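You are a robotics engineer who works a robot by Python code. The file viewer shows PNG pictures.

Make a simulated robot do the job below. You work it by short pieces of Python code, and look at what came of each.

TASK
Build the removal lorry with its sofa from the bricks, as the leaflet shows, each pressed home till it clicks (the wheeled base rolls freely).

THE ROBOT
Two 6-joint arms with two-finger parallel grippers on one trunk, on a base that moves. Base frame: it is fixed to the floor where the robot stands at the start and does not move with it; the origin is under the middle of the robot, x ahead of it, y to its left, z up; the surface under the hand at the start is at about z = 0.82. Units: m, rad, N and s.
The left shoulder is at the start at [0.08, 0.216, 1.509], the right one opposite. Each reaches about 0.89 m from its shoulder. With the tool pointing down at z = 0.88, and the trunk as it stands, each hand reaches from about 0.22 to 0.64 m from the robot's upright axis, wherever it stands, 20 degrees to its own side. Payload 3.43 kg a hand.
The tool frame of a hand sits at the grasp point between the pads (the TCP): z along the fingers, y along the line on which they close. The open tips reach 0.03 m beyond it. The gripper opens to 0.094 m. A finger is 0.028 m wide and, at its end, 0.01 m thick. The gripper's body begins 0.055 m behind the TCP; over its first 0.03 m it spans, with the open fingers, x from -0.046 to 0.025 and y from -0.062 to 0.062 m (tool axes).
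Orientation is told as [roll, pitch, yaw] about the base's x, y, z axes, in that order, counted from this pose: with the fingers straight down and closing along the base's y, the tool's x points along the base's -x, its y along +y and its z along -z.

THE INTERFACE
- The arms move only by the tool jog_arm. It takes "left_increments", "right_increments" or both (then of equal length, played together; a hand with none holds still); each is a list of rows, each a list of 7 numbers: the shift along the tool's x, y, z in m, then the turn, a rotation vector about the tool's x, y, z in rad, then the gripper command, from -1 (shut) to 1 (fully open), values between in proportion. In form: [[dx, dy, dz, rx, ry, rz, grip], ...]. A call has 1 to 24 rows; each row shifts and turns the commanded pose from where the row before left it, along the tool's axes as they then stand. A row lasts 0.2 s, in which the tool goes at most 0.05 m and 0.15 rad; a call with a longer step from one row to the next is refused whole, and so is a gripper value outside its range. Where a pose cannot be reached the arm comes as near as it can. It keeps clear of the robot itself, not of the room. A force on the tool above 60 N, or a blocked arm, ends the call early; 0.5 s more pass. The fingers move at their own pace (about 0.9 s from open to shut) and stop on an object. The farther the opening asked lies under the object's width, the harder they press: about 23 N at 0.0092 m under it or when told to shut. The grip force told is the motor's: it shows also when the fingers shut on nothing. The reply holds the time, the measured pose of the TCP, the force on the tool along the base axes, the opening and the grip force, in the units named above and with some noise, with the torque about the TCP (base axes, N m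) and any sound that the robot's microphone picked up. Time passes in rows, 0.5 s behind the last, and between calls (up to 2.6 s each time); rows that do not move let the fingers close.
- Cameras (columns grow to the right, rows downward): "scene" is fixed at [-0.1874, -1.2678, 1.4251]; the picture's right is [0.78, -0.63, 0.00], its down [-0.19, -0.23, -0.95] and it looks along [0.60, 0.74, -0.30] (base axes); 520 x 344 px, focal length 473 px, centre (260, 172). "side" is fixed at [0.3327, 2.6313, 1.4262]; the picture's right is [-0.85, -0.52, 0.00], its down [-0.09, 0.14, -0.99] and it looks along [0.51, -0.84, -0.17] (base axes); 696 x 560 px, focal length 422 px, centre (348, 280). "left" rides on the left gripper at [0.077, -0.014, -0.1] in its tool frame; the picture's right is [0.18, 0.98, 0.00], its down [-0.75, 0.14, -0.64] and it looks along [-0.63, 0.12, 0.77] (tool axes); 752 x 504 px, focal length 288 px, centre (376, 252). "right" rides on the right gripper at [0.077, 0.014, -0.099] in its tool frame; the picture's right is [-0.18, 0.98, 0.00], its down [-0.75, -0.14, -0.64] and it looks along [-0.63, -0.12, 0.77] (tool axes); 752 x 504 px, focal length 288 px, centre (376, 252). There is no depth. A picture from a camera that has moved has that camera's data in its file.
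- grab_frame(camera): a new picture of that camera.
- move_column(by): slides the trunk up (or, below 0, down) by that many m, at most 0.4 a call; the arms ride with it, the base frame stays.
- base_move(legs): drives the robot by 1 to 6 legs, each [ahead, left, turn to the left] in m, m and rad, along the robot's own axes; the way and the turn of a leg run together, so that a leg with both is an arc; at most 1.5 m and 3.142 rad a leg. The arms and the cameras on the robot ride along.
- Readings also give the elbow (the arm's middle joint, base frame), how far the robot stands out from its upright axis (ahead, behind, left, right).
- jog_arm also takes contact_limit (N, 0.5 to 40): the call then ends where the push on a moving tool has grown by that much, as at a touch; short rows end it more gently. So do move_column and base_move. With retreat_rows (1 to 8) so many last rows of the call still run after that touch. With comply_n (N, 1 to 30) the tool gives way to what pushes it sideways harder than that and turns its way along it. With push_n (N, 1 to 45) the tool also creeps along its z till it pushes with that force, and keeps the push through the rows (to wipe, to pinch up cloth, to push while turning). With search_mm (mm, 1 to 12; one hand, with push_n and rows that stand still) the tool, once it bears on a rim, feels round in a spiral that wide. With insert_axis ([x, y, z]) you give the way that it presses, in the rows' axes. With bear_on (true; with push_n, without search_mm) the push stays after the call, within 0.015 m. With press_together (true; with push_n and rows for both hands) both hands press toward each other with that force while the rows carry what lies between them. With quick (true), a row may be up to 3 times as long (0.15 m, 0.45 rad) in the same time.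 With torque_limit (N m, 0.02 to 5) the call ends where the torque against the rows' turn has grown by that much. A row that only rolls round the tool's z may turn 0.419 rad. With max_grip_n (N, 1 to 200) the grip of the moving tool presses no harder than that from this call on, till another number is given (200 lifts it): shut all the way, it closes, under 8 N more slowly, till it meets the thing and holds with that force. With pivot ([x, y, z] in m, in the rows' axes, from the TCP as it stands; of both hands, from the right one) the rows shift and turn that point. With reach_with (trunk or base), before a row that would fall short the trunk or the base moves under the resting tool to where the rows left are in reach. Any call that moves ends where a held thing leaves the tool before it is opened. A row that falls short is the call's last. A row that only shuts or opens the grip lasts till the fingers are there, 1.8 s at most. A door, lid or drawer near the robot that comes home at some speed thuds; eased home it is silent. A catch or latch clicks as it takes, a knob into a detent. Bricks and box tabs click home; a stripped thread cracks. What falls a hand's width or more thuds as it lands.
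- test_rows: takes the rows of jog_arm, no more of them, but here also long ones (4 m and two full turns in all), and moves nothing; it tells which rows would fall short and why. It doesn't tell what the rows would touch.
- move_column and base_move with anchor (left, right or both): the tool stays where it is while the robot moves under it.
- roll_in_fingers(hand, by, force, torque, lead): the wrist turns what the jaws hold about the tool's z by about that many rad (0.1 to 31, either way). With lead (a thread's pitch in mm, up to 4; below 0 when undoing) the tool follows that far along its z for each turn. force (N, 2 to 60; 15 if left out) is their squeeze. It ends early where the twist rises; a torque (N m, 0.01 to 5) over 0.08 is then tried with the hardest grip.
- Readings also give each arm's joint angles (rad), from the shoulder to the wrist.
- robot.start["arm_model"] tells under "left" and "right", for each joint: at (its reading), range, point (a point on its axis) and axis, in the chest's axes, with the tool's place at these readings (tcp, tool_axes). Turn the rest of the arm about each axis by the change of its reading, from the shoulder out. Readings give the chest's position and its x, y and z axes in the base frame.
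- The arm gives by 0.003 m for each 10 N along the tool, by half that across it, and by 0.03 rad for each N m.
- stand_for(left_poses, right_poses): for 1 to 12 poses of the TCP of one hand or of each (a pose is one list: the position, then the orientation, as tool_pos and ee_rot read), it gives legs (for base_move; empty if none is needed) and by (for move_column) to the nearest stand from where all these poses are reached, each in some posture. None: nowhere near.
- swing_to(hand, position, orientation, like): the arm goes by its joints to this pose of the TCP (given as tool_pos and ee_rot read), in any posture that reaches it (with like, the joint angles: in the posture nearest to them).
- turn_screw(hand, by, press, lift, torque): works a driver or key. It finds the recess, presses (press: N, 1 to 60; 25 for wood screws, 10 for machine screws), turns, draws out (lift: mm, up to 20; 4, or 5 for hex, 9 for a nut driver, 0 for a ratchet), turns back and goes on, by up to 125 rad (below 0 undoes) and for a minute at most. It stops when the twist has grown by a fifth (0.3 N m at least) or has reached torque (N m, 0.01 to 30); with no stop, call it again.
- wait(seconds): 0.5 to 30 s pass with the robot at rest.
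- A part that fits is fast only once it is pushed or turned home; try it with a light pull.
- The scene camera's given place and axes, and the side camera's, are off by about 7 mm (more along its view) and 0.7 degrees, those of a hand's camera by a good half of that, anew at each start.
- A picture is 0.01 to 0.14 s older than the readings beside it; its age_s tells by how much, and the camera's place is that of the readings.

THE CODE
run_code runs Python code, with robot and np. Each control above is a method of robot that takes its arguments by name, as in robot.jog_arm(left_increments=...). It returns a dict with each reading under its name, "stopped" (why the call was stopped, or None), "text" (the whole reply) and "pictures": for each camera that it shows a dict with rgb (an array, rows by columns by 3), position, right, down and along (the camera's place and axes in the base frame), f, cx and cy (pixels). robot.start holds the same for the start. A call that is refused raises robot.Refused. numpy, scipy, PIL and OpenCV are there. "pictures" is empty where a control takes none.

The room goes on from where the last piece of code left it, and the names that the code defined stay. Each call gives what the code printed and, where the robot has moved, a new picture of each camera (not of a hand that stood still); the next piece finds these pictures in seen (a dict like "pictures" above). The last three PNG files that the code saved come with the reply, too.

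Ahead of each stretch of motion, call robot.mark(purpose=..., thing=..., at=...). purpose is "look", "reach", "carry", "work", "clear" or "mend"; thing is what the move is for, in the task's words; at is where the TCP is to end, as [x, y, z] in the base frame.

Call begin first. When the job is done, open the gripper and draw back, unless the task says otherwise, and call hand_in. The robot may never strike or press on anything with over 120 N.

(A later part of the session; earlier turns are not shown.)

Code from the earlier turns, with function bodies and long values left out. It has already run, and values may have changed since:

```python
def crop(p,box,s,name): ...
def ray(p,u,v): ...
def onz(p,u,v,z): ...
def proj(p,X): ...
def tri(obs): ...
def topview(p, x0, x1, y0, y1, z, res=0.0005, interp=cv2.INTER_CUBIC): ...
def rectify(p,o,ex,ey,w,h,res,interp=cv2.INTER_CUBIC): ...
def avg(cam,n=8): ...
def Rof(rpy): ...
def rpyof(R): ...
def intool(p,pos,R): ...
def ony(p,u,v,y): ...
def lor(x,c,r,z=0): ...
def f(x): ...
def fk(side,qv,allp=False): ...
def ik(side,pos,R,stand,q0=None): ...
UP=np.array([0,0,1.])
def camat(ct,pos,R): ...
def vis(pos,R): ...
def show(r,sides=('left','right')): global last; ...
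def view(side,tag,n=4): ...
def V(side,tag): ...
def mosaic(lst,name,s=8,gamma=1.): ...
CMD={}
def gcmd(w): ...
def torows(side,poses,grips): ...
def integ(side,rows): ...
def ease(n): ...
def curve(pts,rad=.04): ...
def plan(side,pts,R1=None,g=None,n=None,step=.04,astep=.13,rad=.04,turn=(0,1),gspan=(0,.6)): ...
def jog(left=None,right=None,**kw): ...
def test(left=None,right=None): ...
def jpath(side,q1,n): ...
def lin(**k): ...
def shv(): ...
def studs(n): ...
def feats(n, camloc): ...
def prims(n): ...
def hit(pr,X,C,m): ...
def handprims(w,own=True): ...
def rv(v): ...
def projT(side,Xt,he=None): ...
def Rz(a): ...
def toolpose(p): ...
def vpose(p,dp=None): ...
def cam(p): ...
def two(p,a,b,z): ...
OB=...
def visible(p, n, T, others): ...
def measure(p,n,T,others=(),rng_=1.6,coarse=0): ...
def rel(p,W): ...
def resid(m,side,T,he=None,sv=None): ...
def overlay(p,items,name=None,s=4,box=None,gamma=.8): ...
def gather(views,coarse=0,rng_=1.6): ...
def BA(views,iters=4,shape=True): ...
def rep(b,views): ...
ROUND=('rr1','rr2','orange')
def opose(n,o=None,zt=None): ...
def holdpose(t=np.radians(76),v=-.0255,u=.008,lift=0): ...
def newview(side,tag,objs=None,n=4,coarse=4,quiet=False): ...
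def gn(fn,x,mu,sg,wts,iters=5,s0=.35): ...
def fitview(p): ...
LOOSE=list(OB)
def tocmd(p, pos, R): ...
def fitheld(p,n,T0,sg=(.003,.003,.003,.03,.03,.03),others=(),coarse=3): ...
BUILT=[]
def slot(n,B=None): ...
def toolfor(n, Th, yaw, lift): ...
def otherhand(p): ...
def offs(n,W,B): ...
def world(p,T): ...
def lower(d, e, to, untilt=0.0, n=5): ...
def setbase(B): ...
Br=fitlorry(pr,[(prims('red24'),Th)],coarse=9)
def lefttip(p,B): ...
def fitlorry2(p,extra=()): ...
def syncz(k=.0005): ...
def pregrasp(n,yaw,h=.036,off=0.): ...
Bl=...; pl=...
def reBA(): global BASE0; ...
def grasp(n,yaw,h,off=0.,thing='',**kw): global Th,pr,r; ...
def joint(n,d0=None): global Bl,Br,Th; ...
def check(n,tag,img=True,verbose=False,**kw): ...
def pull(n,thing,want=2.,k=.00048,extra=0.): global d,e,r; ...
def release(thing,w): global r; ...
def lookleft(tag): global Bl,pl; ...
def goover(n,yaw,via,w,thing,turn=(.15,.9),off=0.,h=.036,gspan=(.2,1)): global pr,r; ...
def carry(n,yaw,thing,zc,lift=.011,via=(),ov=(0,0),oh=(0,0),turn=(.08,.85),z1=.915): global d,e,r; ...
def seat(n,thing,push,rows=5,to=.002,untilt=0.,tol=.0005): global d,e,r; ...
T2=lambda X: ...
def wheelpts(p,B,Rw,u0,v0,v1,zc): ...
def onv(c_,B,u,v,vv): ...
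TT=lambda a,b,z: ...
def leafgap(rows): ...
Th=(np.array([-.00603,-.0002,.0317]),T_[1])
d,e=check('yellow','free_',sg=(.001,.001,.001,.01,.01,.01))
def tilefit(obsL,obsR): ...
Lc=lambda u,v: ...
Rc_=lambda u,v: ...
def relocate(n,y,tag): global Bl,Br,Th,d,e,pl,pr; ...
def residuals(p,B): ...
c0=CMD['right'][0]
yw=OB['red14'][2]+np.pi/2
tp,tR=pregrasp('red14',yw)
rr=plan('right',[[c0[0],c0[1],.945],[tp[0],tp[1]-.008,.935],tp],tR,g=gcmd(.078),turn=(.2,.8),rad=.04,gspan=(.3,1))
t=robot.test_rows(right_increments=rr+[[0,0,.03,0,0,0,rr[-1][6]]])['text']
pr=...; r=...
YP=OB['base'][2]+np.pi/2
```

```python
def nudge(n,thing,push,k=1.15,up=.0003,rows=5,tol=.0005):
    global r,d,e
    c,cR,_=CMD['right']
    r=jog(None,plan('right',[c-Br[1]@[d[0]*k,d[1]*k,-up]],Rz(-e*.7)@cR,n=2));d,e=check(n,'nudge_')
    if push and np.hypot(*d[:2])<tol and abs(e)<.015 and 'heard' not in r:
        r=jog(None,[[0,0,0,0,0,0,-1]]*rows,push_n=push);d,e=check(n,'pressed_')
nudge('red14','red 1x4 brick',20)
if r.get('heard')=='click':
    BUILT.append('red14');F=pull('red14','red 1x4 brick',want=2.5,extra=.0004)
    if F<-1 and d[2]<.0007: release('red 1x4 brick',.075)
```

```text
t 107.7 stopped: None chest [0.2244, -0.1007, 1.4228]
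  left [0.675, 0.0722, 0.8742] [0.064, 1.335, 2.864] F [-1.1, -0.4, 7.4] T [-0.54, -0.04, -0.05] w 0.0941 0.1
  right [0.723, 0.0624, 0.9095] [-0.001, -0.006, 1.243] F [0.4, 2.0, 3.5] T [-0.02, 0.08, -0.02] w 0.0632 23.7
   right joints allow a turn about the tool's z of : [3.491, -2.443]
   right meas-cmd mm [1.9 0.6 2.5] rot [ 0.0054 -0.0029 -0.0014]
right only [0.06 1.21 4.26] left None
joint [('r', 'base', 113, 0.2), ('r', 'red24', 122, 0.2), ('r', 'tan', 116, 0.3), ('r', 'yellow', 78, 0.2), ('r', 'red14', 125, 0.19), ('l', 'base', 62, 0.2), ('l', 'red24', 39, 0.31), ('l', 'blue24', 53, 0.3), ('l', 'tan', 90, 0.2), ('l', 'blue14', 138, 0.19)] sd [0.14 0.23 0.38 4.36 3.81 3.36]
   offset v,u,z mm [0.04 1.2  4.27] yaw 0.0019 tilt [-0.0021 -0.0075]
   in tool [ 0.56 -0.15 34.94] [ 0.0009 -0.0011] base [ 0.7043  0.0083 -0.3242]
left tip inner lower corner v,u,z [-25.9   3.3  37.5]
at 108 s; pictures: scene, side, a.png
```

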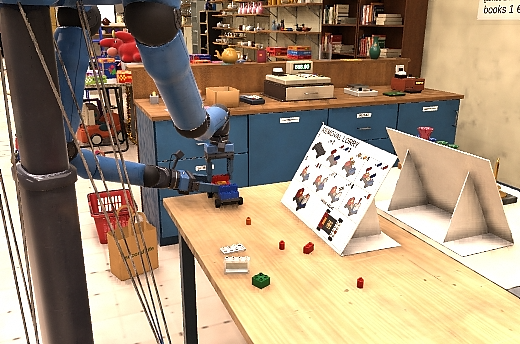

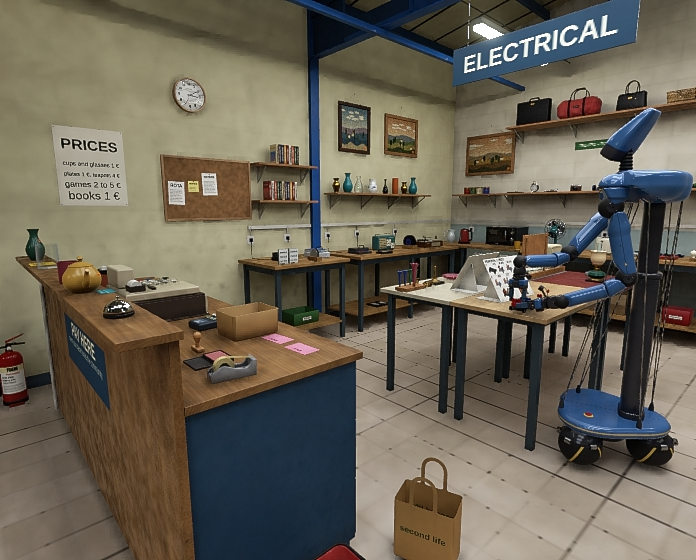

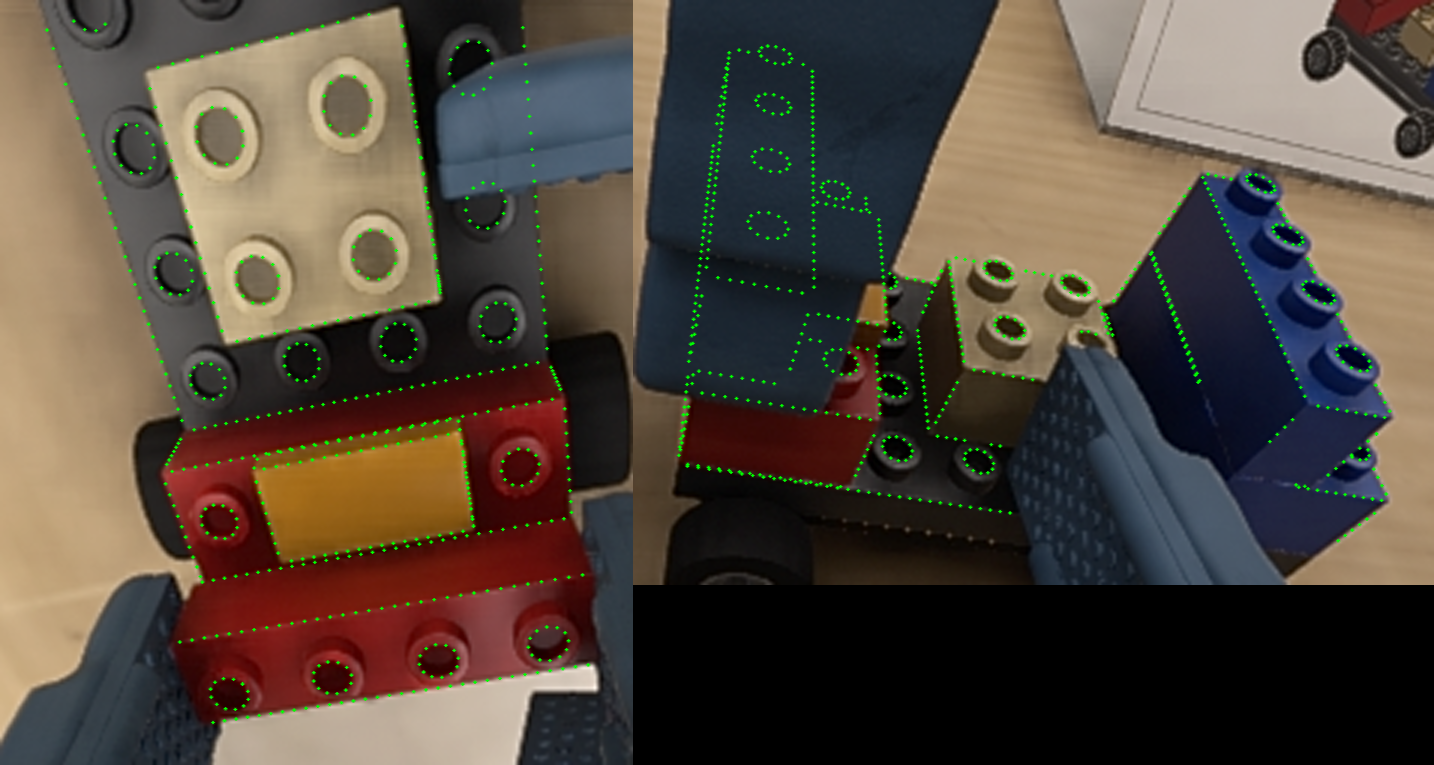

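```python
r=jog(None,plan('right',[CMD['right'][0]+UP*.003],n=2));d,e=check('red14','lift_')
if np.hypot(*d[:2])<.0006 and d[2]<.0062:
    r=jog(None,plan('right',[CMD['right'][0]-Br[1]@[d[0],d[1]+.0002,d[2]-.001]],n=3),contact_limit=8);d,e=check('red14','touch2_')
    if np.hypot(*d[:2])<.0005:
        r=jog(None,[[0,0,0,0,0,0,-1]]*5,push_n=20);d,e=check('red14','pressed_')
if r.get('heard')=='click':
    BUILT.append('red14');F=pull('red14','red 1x4 brick',want=2.5,extra=.0004)
    if F<-1 and d[2]<.0007: release('red 1x4 brick',.075)
```

```text
t 108.5 stopped: None chest [0.2247, -0.1005, 1.4227]
  left [0.6751, 0.0724, 0.8741] [0.066, 1.337, 2.867] F [-1.1, 0.1, 8.8] T [-0.55, -0.02, -0.1] w 0.0941 0.1
  right [0.7226, 0.0614, 0.9096] [-0.006, -0.002, 1.244] F [-0.2, 0.7, -0.7] T [0.03, -0.01, -0.01] w 0.0632 23.6
   right joints allow a turn about the tool's z of : [3.491, -2.443]
   right meas-cmd mm [ 1.5 -0.4 -0.4] rot [-0.     -0.0063 -0.0004]
right only [ 0.02 -0.21  4.19] left None
joint [('r', 'base', 116, 0.2), ('r', 'red24', 119, 0.19), ('r', 'tan', 128, 0.25), ('r', 'yellow', 78, 0.25), ('r', 'red14', 126, 0.18), ('l', 'base', 62, 0.19), ('l', 'red24', 39, 0.4), ('l', 'blue24', 52, 0.3), ('l', 'tan', 83, 0.2), ('l', 'blue14', 135, 0.1)] sd [0.14 0.23 0.37 4.35 3.81 3.33]
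   offset v,u,z mm [ 0.01 -0.26  4.27] yaw 0.0027 tilt [-0.0052 -0.0063]
   in tool [ 0.55 -0.09 34.92] [ 0.0016 -0.0015] base [ 0.7046  0.0083 -0.324 ]
left tip inner lower corner v,u,z [-25.9   3.3  37.5]
t 109.3 stopped: None chest [0.2246, -0.1006, 1.4228]
  left [0.675, 0.0721, 0.8742] [0.067, 1.336, 2.865] F [-1.6, 0.0, 9.2] T [-0.52, -0.01, -0.06] w 0.0941 0.2
  right [0.7217, 0.0626, 0.909] [-0.006, -0.002, 1.244] F [0.9, 0.7, 1.0] T [0.02, -0.03, -0.03] w 0.0632 23.1
   right joints allow a turn about the tool's z of : [3.491, -2.443]
   right meas-cmd mm [0.6 0.7 2.2] rot [-0.     -0.0063 -0.0004]
right only [-0.15  0.06  3.54] left None
joint [('r', 'base', 118, 0.2), ('r', 'red24', 120, 0.2), ('r', 'tan', 125, 0.3), ('r', 'yellow', 78, 0.2), ('r', 'red14', 125, 0.2), ('l', 'base', 59, 0.19), ('l', 'red24', 36, 0.4), ('l', 'blue24', 52, 0.3), ('l', 'tan', 87, 0.2), ('l', 'blue14', 136, 0.1)] sd [0.14 0.24 0.37 4.43 3.81 3.38]
   offset v,u,z mm [-0.17  0.03  3.56] yaw 0.0023 tilt [-0.0043 -0.0068]
   in tool [ 0.51 -0.08 34.94] [ 0.0031 -0.0022] base [ 0.704   0.009  -0.3253]
left tip inner lower corner v,u,z [-25.8   3.3  37.5]
t 110.5 stopped: None chest [0.2218, -0.1011, 1.4239]
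  left [0.6735, 0.0733, 0.8753] [0.035, 1.337, 2.842] F [2.6, 1.8, 6.4] T [-0.34, -0.07, 0.15] w 0.0932 0.1
  right [0.7227, 0.0634, 0.9059] [0.004, -0.001, 1.246] F [-2.2, -2.0, 19.8] T [-0.1, 0.27, -0.01] w 0.0632 23.5
   left_mean force : [0.91, 1.33, 6.94]
   right_mean force : [-1.47, -1.13, 13.79]
   right joints allow a turn about the tool's z of : [3.491, -2.443]
   heard : click
   right meas-cmd mm [ 1.6  1.5 -0.9] rot [0.0022 0.0035 0.0016]
right only [-0.03  0.19 -0.32] left None
joint [('r', 'base', 117, 0.19), ('r', 'red24', 115, 0.19), ('r', 'tan', 142, 0.23), ('r', 'yellow', 78, 0.2), ('r', 'red14', 113, 0.2), ('l', 'base', 58, 0.2), ('l', 'red24', 35, 0.51), ('l', 'blue24', 51, 0.29), ('l', 'tan', 90, 0.2), ('l', 'blue14', 142, 0.19)] sd [0.14 0.3  0.42 5.09 3.82 3.67]
   offset v,u,z mm [-0.04  0.21 -0.37] yaw 0.0031 tilt [ 0.006 -0.007]
   in tool [ 0.41 -0.12 35.05] [ 0.0049 -0.0031] base [ 0.7042  0.0101 -0.3235]
left tip inner lower corner v,u,z [-26.    3.   37.6]
t 111.3 stopped: None chest [0.2248, -0.1006, 1.4231]
  left [0.6737, 0.0716, 0.8751] [0.071, 1.335, 2.871] F [-2.5, -0.2, 10.4] T [-0.58, -0.03, -0.12] w 0.094 0.0
  right [0.7221, 0.062, 0.9042] [0.004, -0.001, 1.246] F [1.4, 0.8, -2.3] T [0.0, 0.06, 0.01] w 0.0632 23.1
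   right joints allow a turn about the tool's z of : [3.491, -2.443]
   right meas-cmd mm [ 1.   0.1 -2.4] rot [0.0022 0.0035 0.0016]
right only [-0.05  0.16 -0.15] left None
joint [('r', 'base', 115, 0.2), ('r', 'red24', 116, 0.19), ('r', 'tan', 142, 0.3), ('r', 'yellow', 78, 0.2), ('r', 'red14', 111, 0.18), ('l', 'base', 56, 0.2), ('l', 'red24', 31, 0.4), ('l', 'blue24', 53, 0.31), ('l', 'tan', 86, 0.2), ('l', 'blue14', 135, 0.11)] sd [0.14 0.3  0.42 5.11 3.82 3.67]
   offset v,u,z mm [-0.04  0.14 -0.22] yaw 0.0023 tilt [ 0.0064 -0.0072]
   in tool [ 0.47 -0.14 34.93] [ 0.006  -0.0036] base [ 0.7041  0.0085 -0.3238]
left tip inner lower corner v,u,z [-25.8   3.3  37.4]
t 112.2 stopped: None chest [0.2232, -0.1009, 1.4247]
  left [0.6738, 0.0721, 0.8752] [0.063, 1.336, 2.862] F [-1.0, 0.5, 9.0] T [-0.52, -0.05, -0.08] w 0.094 0.1
  right [0.7216, 0.063, 0.9066] [0.003, -0.001, 1.246] F [-0.6, 0.0, 0.6] T [-0.04, -0.01, -0.02] w 0.0748 0.2
   left_mean force : [-1.18, 0.11, 8.37]
   right_mean force : [0.92, 0.53, -1.36]
   right joints allow a turn about the tool's z of : [3.491, -2.443]
   right meas-cmd mm [ 0.5  1.1 -0. ] rot [0.0019 0.0025 0.0016]
at 112 s; pictures: scene, right, side, a.png
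```

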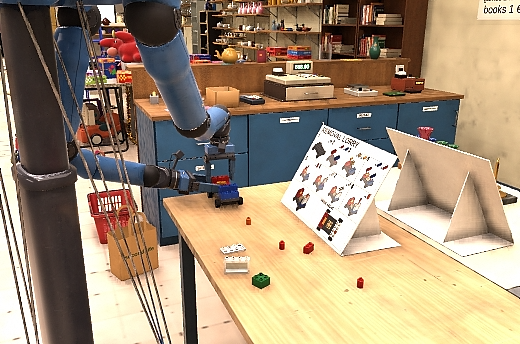

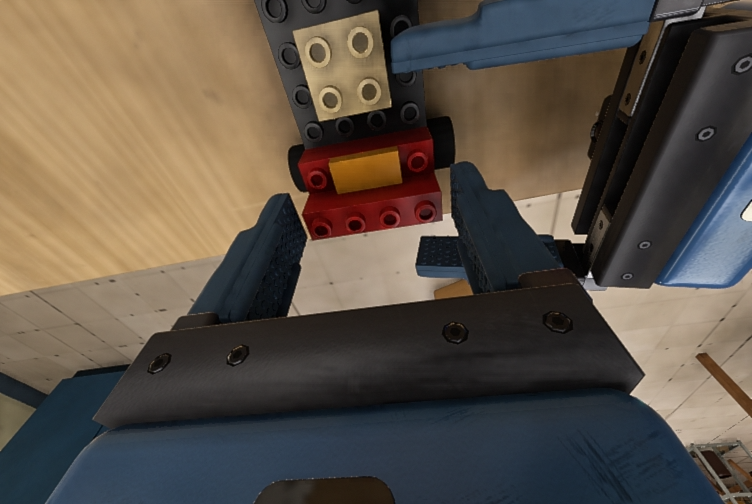

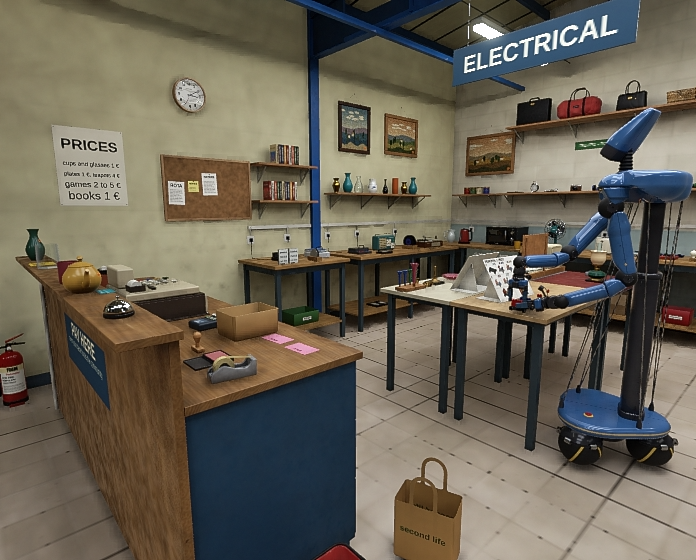

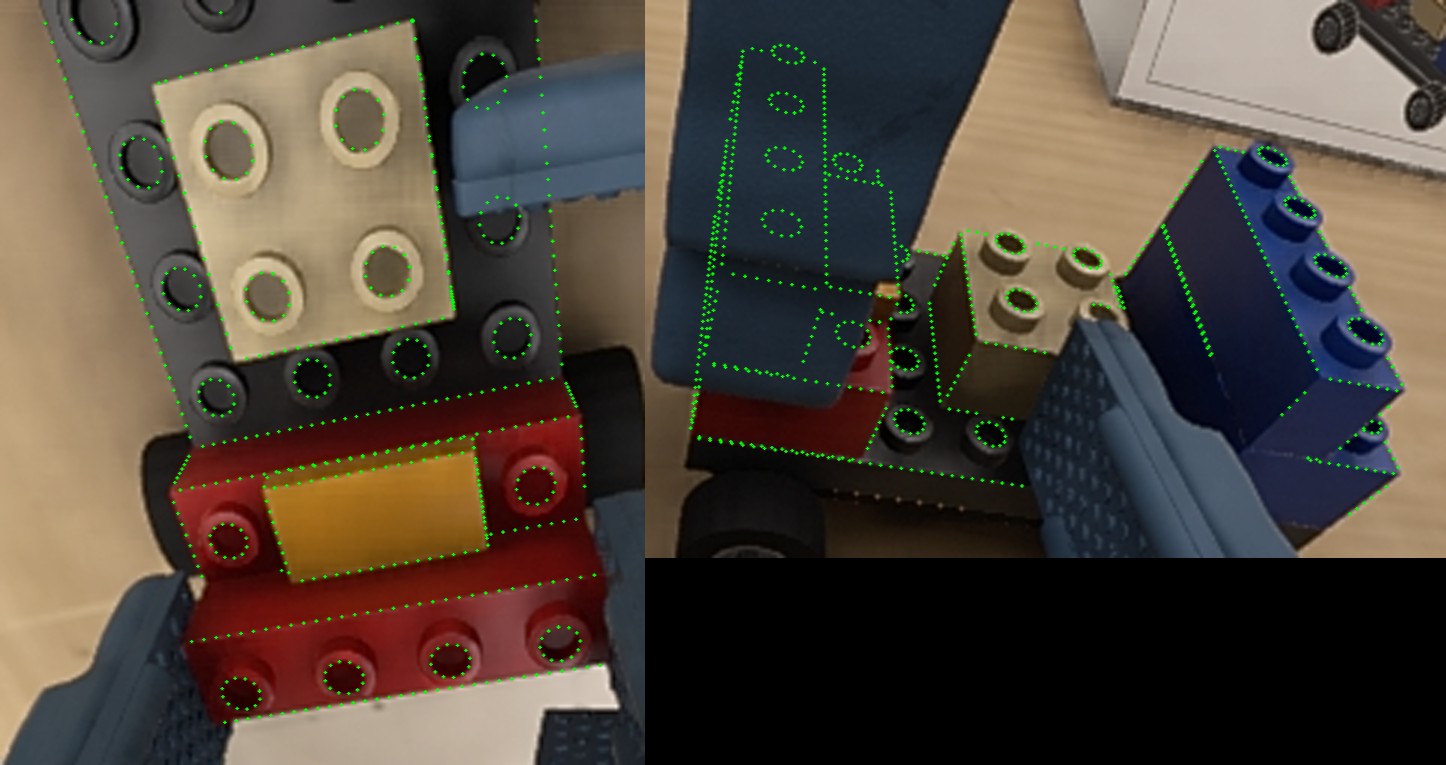

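```python
YP=OB['base'][2]+np.pi/2;c0=CMD['right'][0]
goover('rr1',YP,[[c0[0],c0[1],.955],[c0[0]-.04,c0[1]-.14,.952]],.032,'first red round brick',off=.009,gspan=(.3,1));lookleft('after_red14');residuals(pl,Bl)
def good(n,k): return (not r['stopped']) and n in pr['m'] and np.median(abs(pr['m'][n]['r']))<.35 and len(pr['m'][n]['r'])>k
if good('rr1',45):
    reBA();grasp('rr1',YP,.0109,off=.009,thing='first red round brick');overlay(pr,[('rr1',Th)],'a.png',10)
```

```text
rows 16
t 115.9 stopped: None chest [0.223, -0.101, 1.4247]
  left [0.6738, 0.0721, 0.8752] [0.063, 1.337, 2.864] F [-0.9, 1.3, 8.8] T [-0.47, -0.06, -0.07] w 0.094 0.0
  right [0.6137, -0.3934, 0.884] [-0.002, 0.0, 1.244] F [-0.8, 0.2, 0.4] T [0.02, -0.01, -0.02] w 0.0315 0.0
   right joints allow a turn about the tool's z of : [4.363, -1.396]
   right meas-cmd mm [-0.4  0.4  0.5] rot [-0.0006 -0.0019 -0.003 ]
right pre_rr1 [ 0.2  0.4  0.3 -0.2 -0.3  0.7] {'red12': (107, 0.11), 'rr1': (63, 0.2), 'plate': (219, 0.2)}
left lorry shift [ 1.21 -0.47  0.07  0.99  0.07 -0.65] sd [0.07 0.06 0.06 0.8  1.   0.94] {'base': (80, 0.1), 'red24': (109, 0.3), 'blue24': (55, 0.3), 'tan': (108, 0.2), 'yellow': (35, 0.3), 'blue14': (134, 0.1), 'red14': (163, 0.19)}
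left tip inner lower corner v,u,z [-25.8   3.3  37.5]
red24   offset v,u,z mm [-0.37  0.04  0.24] yaw 0.0006 tilt [ 0.0014 -0.0002]
blue24   offset v,u,z mm [ 0.24 -0.25 -0.4 ] yaw 0.0004 tilt [0.0011 0.0006]
tan   offset v,u,z mm [0.14 0.02 0.06] yaw -0.001 tilt [ 0.0002 -0.0002]
yellow   offset v,u,z mm [-0.08 -0.01  0.22] yaw 0.0005 tilt [-0.0003  0.    ]
blue14   offset v,u,z mm [ 0.22 -0.29 -0.2 ] yaw -0.0009 tilt [ 0.0012 -0.0005]
red14   offset v,u,z mm [-0.22  0.04  0.1 ] yaw -0.0003 tilt [ 0.0009 -0.0008]
HE [-7.26  1.53  4.41  2.56  7.71  0.41  0.34  0.13] {'H': 18.7, 'hs': 4.37, 'rh': 2.88, 'rs': 4.6, 'gap': 0.27, 'hp': 5.89, 'hw': 38.57, 'deck': 31.82, 'rr': 7.64, 'zt': 818.7, 'fw': 13.43, 'fz': 28.78}
delta [ 0.     -0.0004 -0.0258]
t 117.9 stopped: None chest [0.2231, -0.1009, 1.4247]
  left [0.6738, 0.0721, 0.8752] [0.063, 1.337, 2.864] F [-1.5, 0.2, 8.6] T [-0.51, 0.0, -0.07] w 0.094 0.1
  right [0.6148, -0.3935, 0.8588] [-0.002, -0.002, 1.244] F [1.4, 0.3, 0.6] T [-0.01, 0.03, 0.0] w 0.0146 22.7
   right joints allow a turn about the tool's z of : [4.363, -1.396]
   right meas-cmd mm [0.7 0.7 1.2] rot [-0.0001 -0.0047 -0.0054]
held rr1 bottom centre in tool [-8.9  -0.33 39.86] tilt [-0.0015 -0.0019] xaxis [-0.3197 -0.9475  0.0022] sd [0.52 0.24 0.81 4.82 4.74 0.  ] 25 0.13
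at 118 s; pictures: scene, right, side, c.png, b.png, a.png
```

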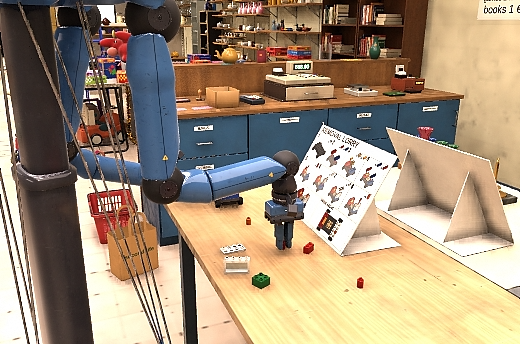

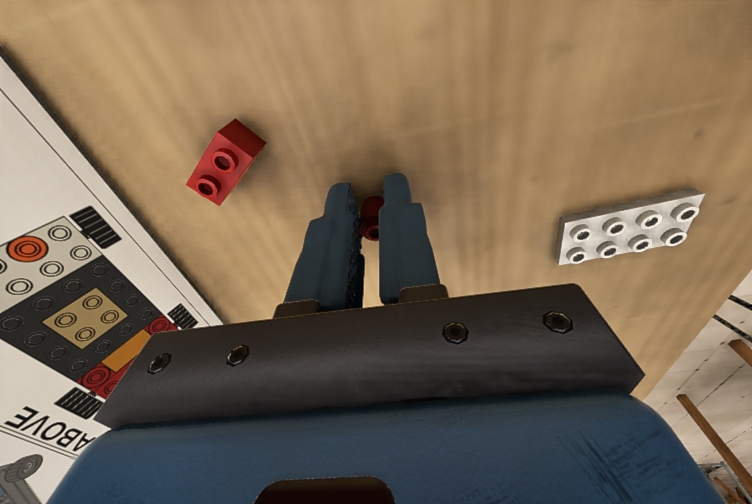

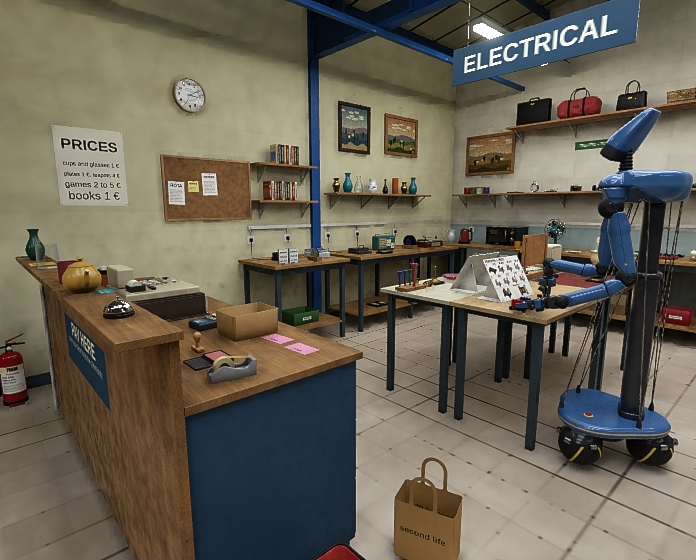

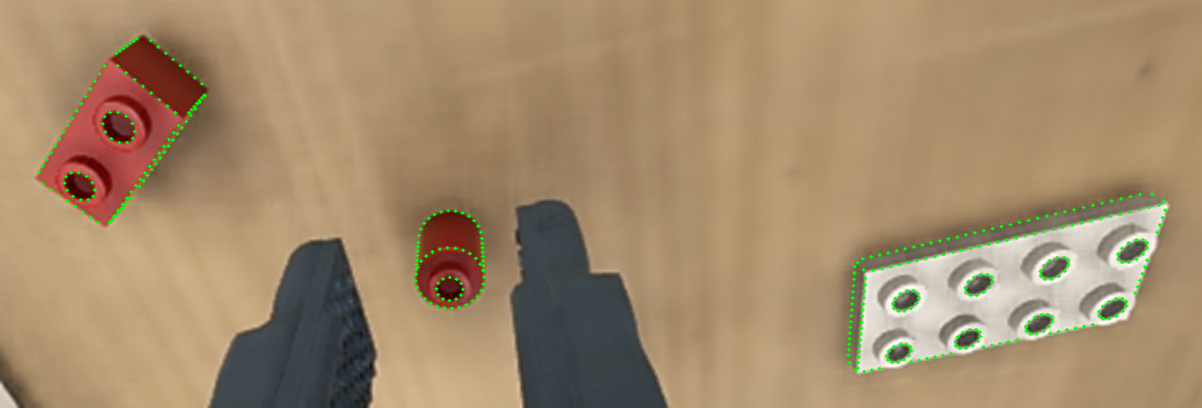

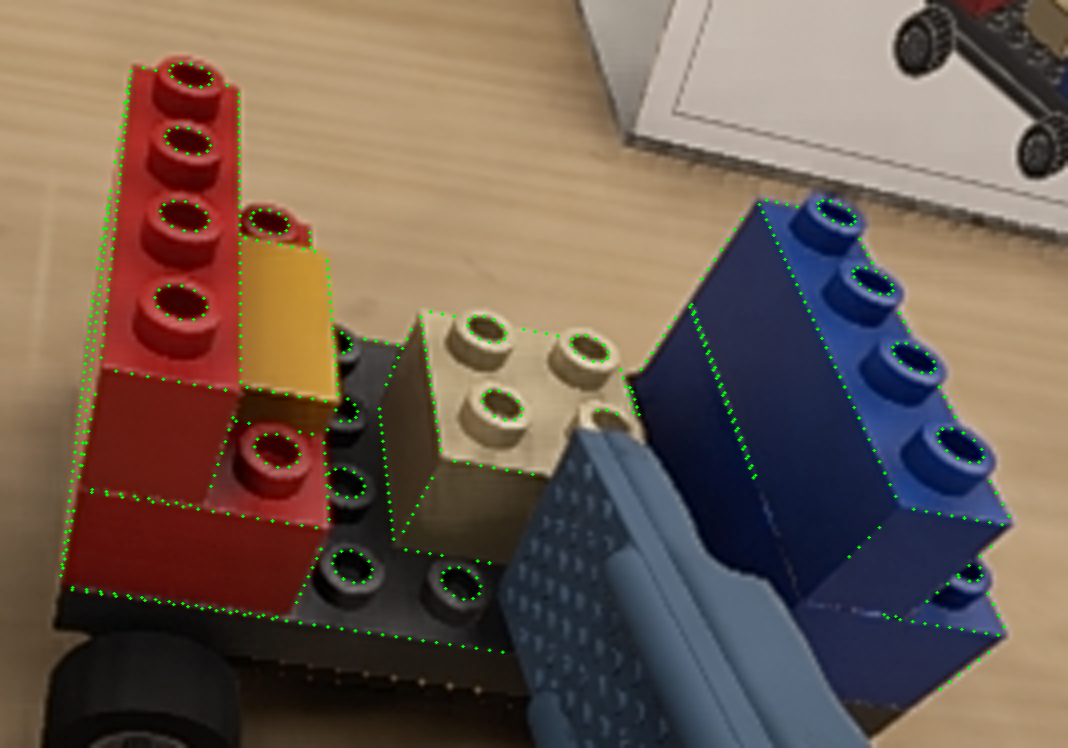

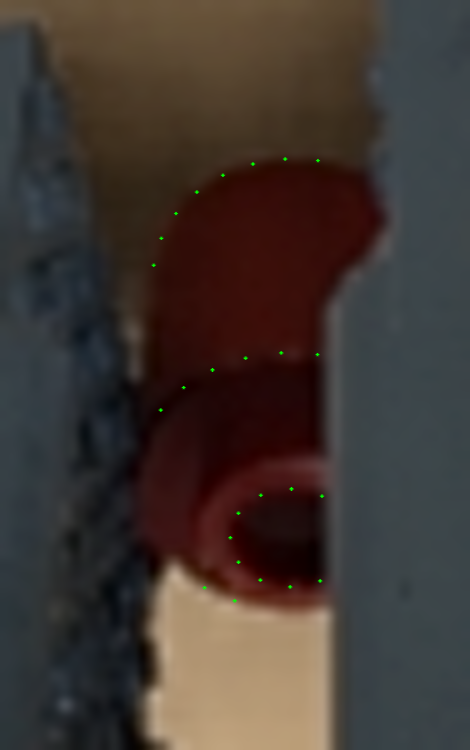

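```python
def refineheld(n):
    global Th,Th0
    pr['objs']=[k for k in LOOSE];gather([pr],coarse=3);fitview(pr);gather([pr],rng_=1.2);fitview(pr);print(list(pr['m']),rel(pr,opose(n))[0]*1e3)
    Th=fitheld(pr,n,rel(pr,opose(n)),(.001,.002,.00025 if pr['m'] else .0007,.003,.003,.02),coarse=3);Th0=Th
refineheld('rr1')
check1=check
def check(n,tag,**kw):
    global Th
    if n in ROUND: Th=Th0;kw.setdefault('sg',(.0005,.0003,.0002,.003,.004,.001))
    return check1(n,tag,**kw)
carry('rr1',YP,'first red round brick (far armrest)',.96,lift=.012,via=[TT(.69,.12,.958)],ov=(.001,-.007),oh=(0,-.003),z1=.92)
mosaic([(pl,(320,60,480,260)),(pr,(290,100,450,300))],'b.png',5,.6)
```

```text
['red12', 'plate'] [-8.9075  0.7907 39.7518]
held rr1 bottom centre in tool [-8.84 -0.29 39.75] tilt [-0.0008 -0.0022] xaxis [-0.3203 -0.9473  0.0024] sd [0.2  0.18 0.24 2.96 2.93 0.  ] 25 0.11
rows 15
t 121.4 stopped: None chest [0.2232, -0.1008, 1.4247]
  left [0.6738, 0.0721, 0.8752] [0.065, 1.338, 2.865] F [0.2, 0.1, 8.5] T [-0.5, -0.07, -0.01] w 0.094 0.0
  right [0.7367, 0.0282, 0.9223] [-0.002, -0.002, 1.244] F [-0.1, 0.4, 0.1] T [-0.01, 0.0, -0.01] w 0.0146 23.1
   right joints allow a turn about the tool's z of : [3.491, -2.443]
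   right meas-cmd mm [1.2 0.5 0.3] rot [ 0.0013 -0.0025 -0.003 ]
right only [ 0.77 -3.07 12.58] left [ 0.83 -3.21 12.84]
joint [('r', 'base', 149, 0.29), ('r', 'red24', 78, 0.2), ('r', 'tan', 140, 0.2), ('r', 'yellow', 24, 0.25), ('r', 'blue14', 75, 0.4), ('r', 'red14', 66, 0.11), ('r', 'rr1', 24, 0.21), ('l', 'base', 79, 0.19), ('l', 'red24', 105, 0.21), ('l', 'blue24', 54, 0.26), ('l', 'tan', 106, 0.2), ('l', 'yellow', 35, 0.2), ('l', 'blue14', 137, 0.11), ('l', 'red14', 161, 0.19), ('l', 'rr1', 11, 0.09)] sd [0.19 0.12 0.2  5.46 3.9  0.  ]
   offset v,u,z mm [ 0.81 -3.23 12.81] yaw 0.0 tilt [-0.0018  0.0007]
   in tool [-8.64 -0.43 39.53] [-0.003  -0.0021] base [ 0.704   0.0095 -0.324 ]
left tip inner lower corner v,u,z [-25.7   3.3  37.4]
at 121 s; pictures: scene, right, side, a.png, b.png
```

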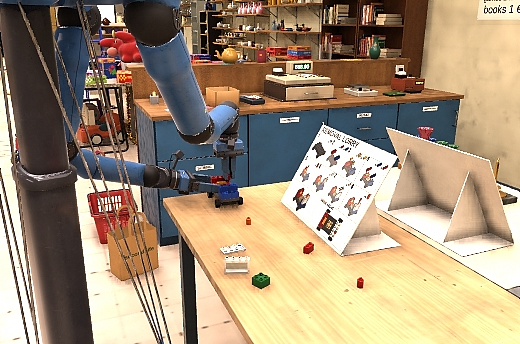

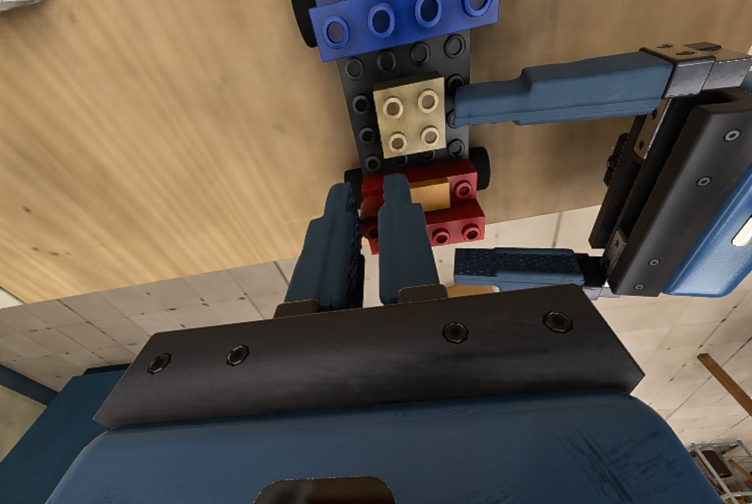

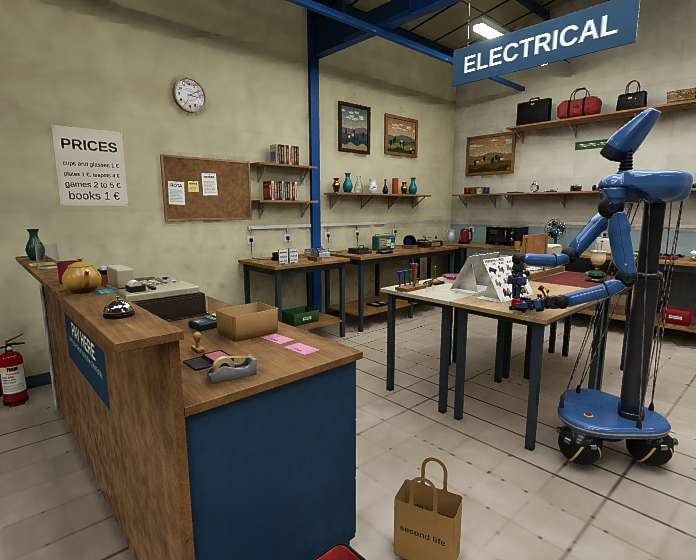

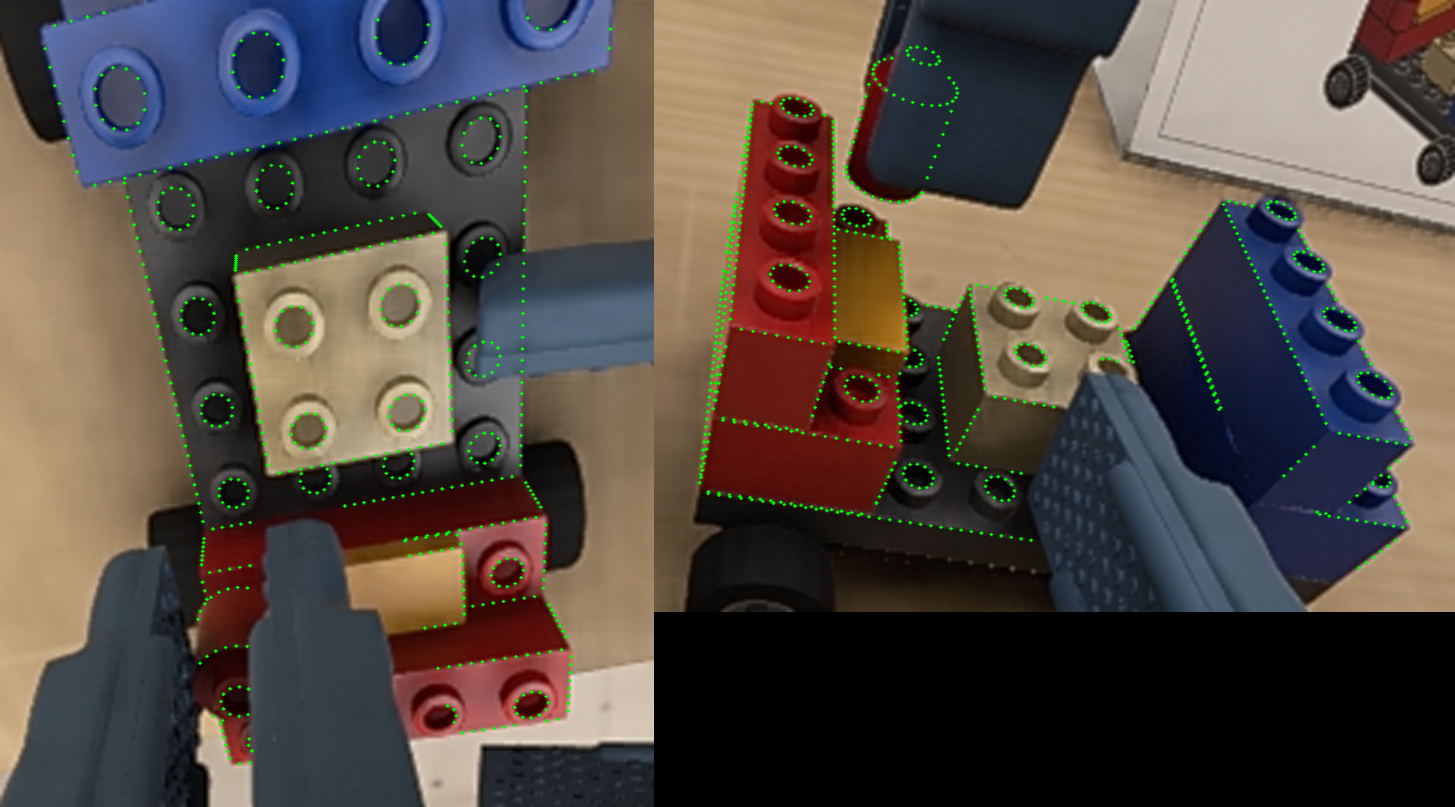

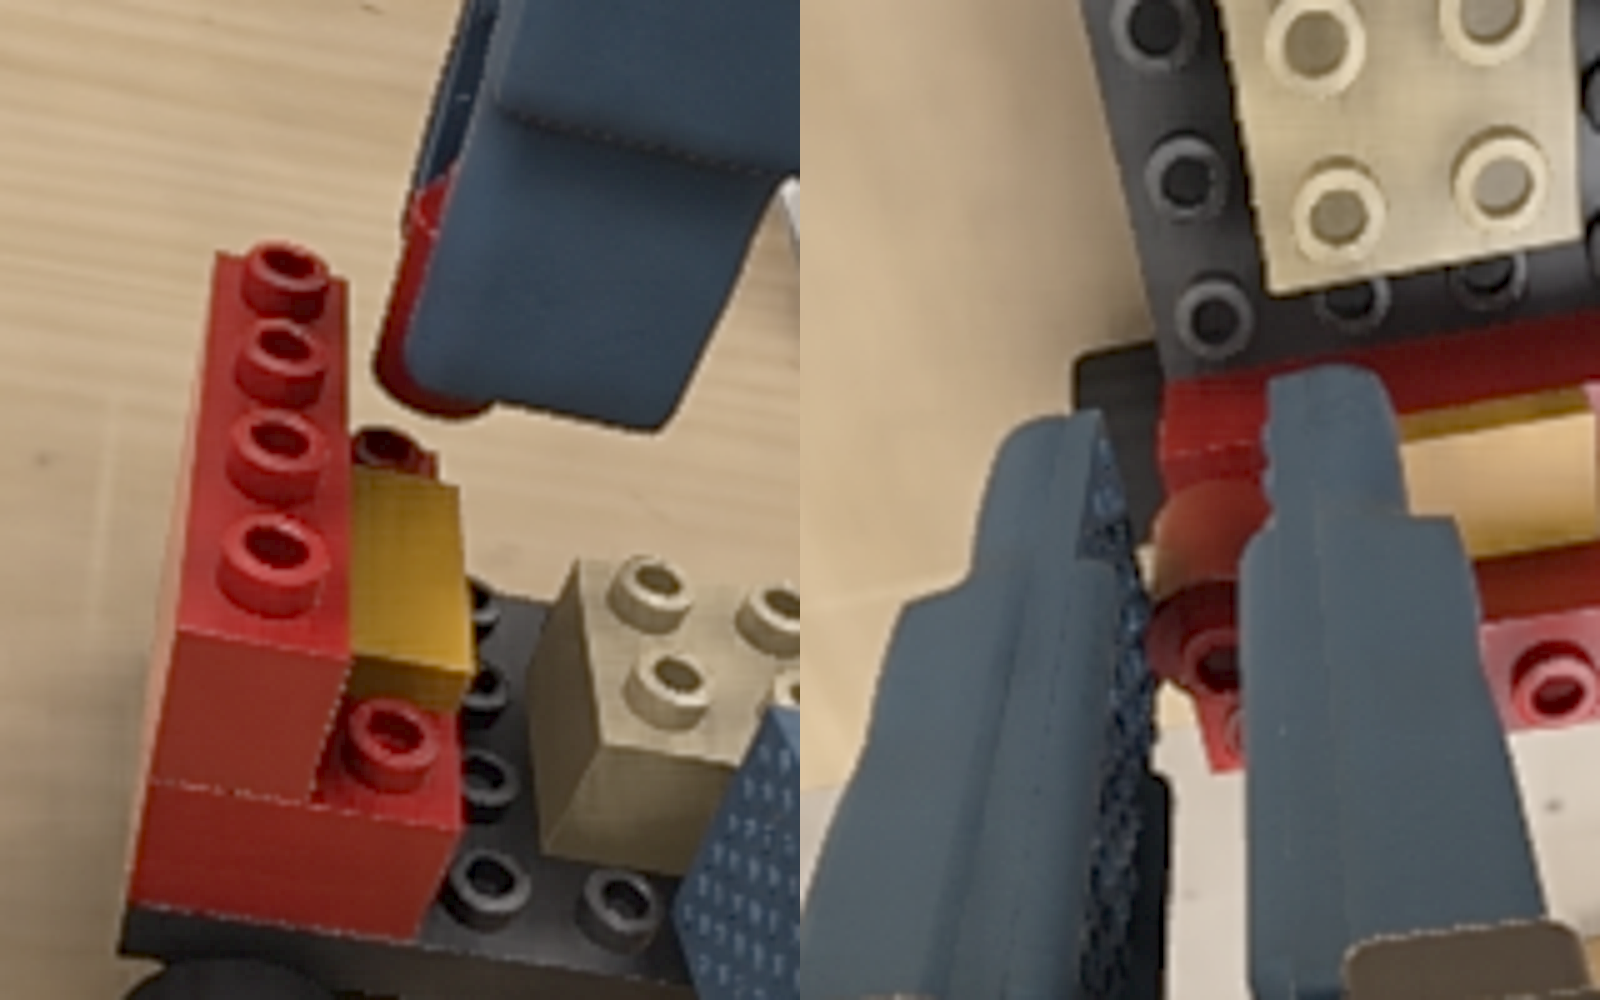

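```python
def seat2(n,thing,push,mid=.0078,bias=(0,-.0003),rows=5):
    global r,d,e
    c,cR,_=CMD['right'];R1=Rz(-e)@cR;pe=c+cR@Th[0]-Br[1]@[d[0]-bias[0],d[1]-bias[1],d[2]-mid]-R1@Th[0]
    robot.mark(purpose='work',thing='press the %s home'%thing,at=list(map(float,pe-[0,0,mid])))
    r=jog(None,plan('right',[pe],R1,n=3),contact_limit=4);d,e=check(n,'mid_')
    if r['stopped'] or np.hypot(*d[:2])>.001: return
    c,cR,_=CMD['right'];a=c-Br[1]@[d[0]-bias[0],d[1]-bias[1],.001];b=a-UP*(d[2]-.001-.0015)
    r=jog(None,plan('right',[a,b],Rz(-e*.7)@cR,n=4,rad=.001,turn=(0,.4)),contact_limit=8);d,e=check(n,'touch_')
    if push and np.hypot(*d[:2])<.0005 and d[2]<.0042 and abs(e)<.015 and 'heard' not in r:
        r=jog(None,[[0,0,0,0,0,0,-1]]*rows,push_n=push);d,e=check(n,'pressed_')
seat2('rr1','first red round brick',11,bias=(.0001,-.0003))
mosaic([(pl,(320,60,480,260)),(pr,(290,100,450,300))],'b.png',5,.6)
```

```text
t 122.4 stopped: None chest [0.2233, -0.1009, 1.4247]
  left [0.6738, 0.0721, 0.8752] [0.065, 1.338, 2.865] F [0.0, 0.6, 8.4] T [-0.53, 0.01, -0.05] w 0.094 0.0
  right [0.7358, 0.0308, 0.9168] [0.0, 0.0, 1.244] F [0.1, 0.0, -0.2] T [0.01, 0.02, 0.01] w 0.0145 22.9
   right joints allow a turn about the tool's z of : [3.491, -2.443]
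   right meas-cmd mm [ 0.   0.1 -0.2] rot [-0.    -0.    -0.003]
right only [ 0.01 -1.18  7.46] left [-0.66 -1.25  6.41]
joint [('r', 'base', 149, 0.2), ('r', 'red24', 79, 0.2), ('r', 'tan', 139, 0.2), ('r', 'yellow', 24, 0.25), ('r', 'blue14', 65, 0.32), ('r', 'red14', 69, 0.1), ('r', 'rr1', 24, 0.14), ('l', 'base', 78, 0.19), ('l', 'red24', 96, 0.28), ('l', 'blue24', 53, 0.2), ('l', 'tan', 109, 0.2), ('l', 'yellow', 35, 0.2), ('l', 'blue14', 137, 0.2), ('l', 'red14', 158, 0.19)] sd [0.28 0.71 1.15 5.61 3.91 0.  ]
   offset v,u,z mm [-0.01 -1.43  7.81] yaw 0.0 tilt [-0.0001  0.002 ]
   in tool [-8.55 -0.36 39.42] [-0.0034 -0.0024] base [ 0.7038  0.0097 -0.3246]
left tip inner lower corner v,u,z [-25.7   3.3  37.4]
at 122 s; pictures: scene, right, side, a.png, b.png
```

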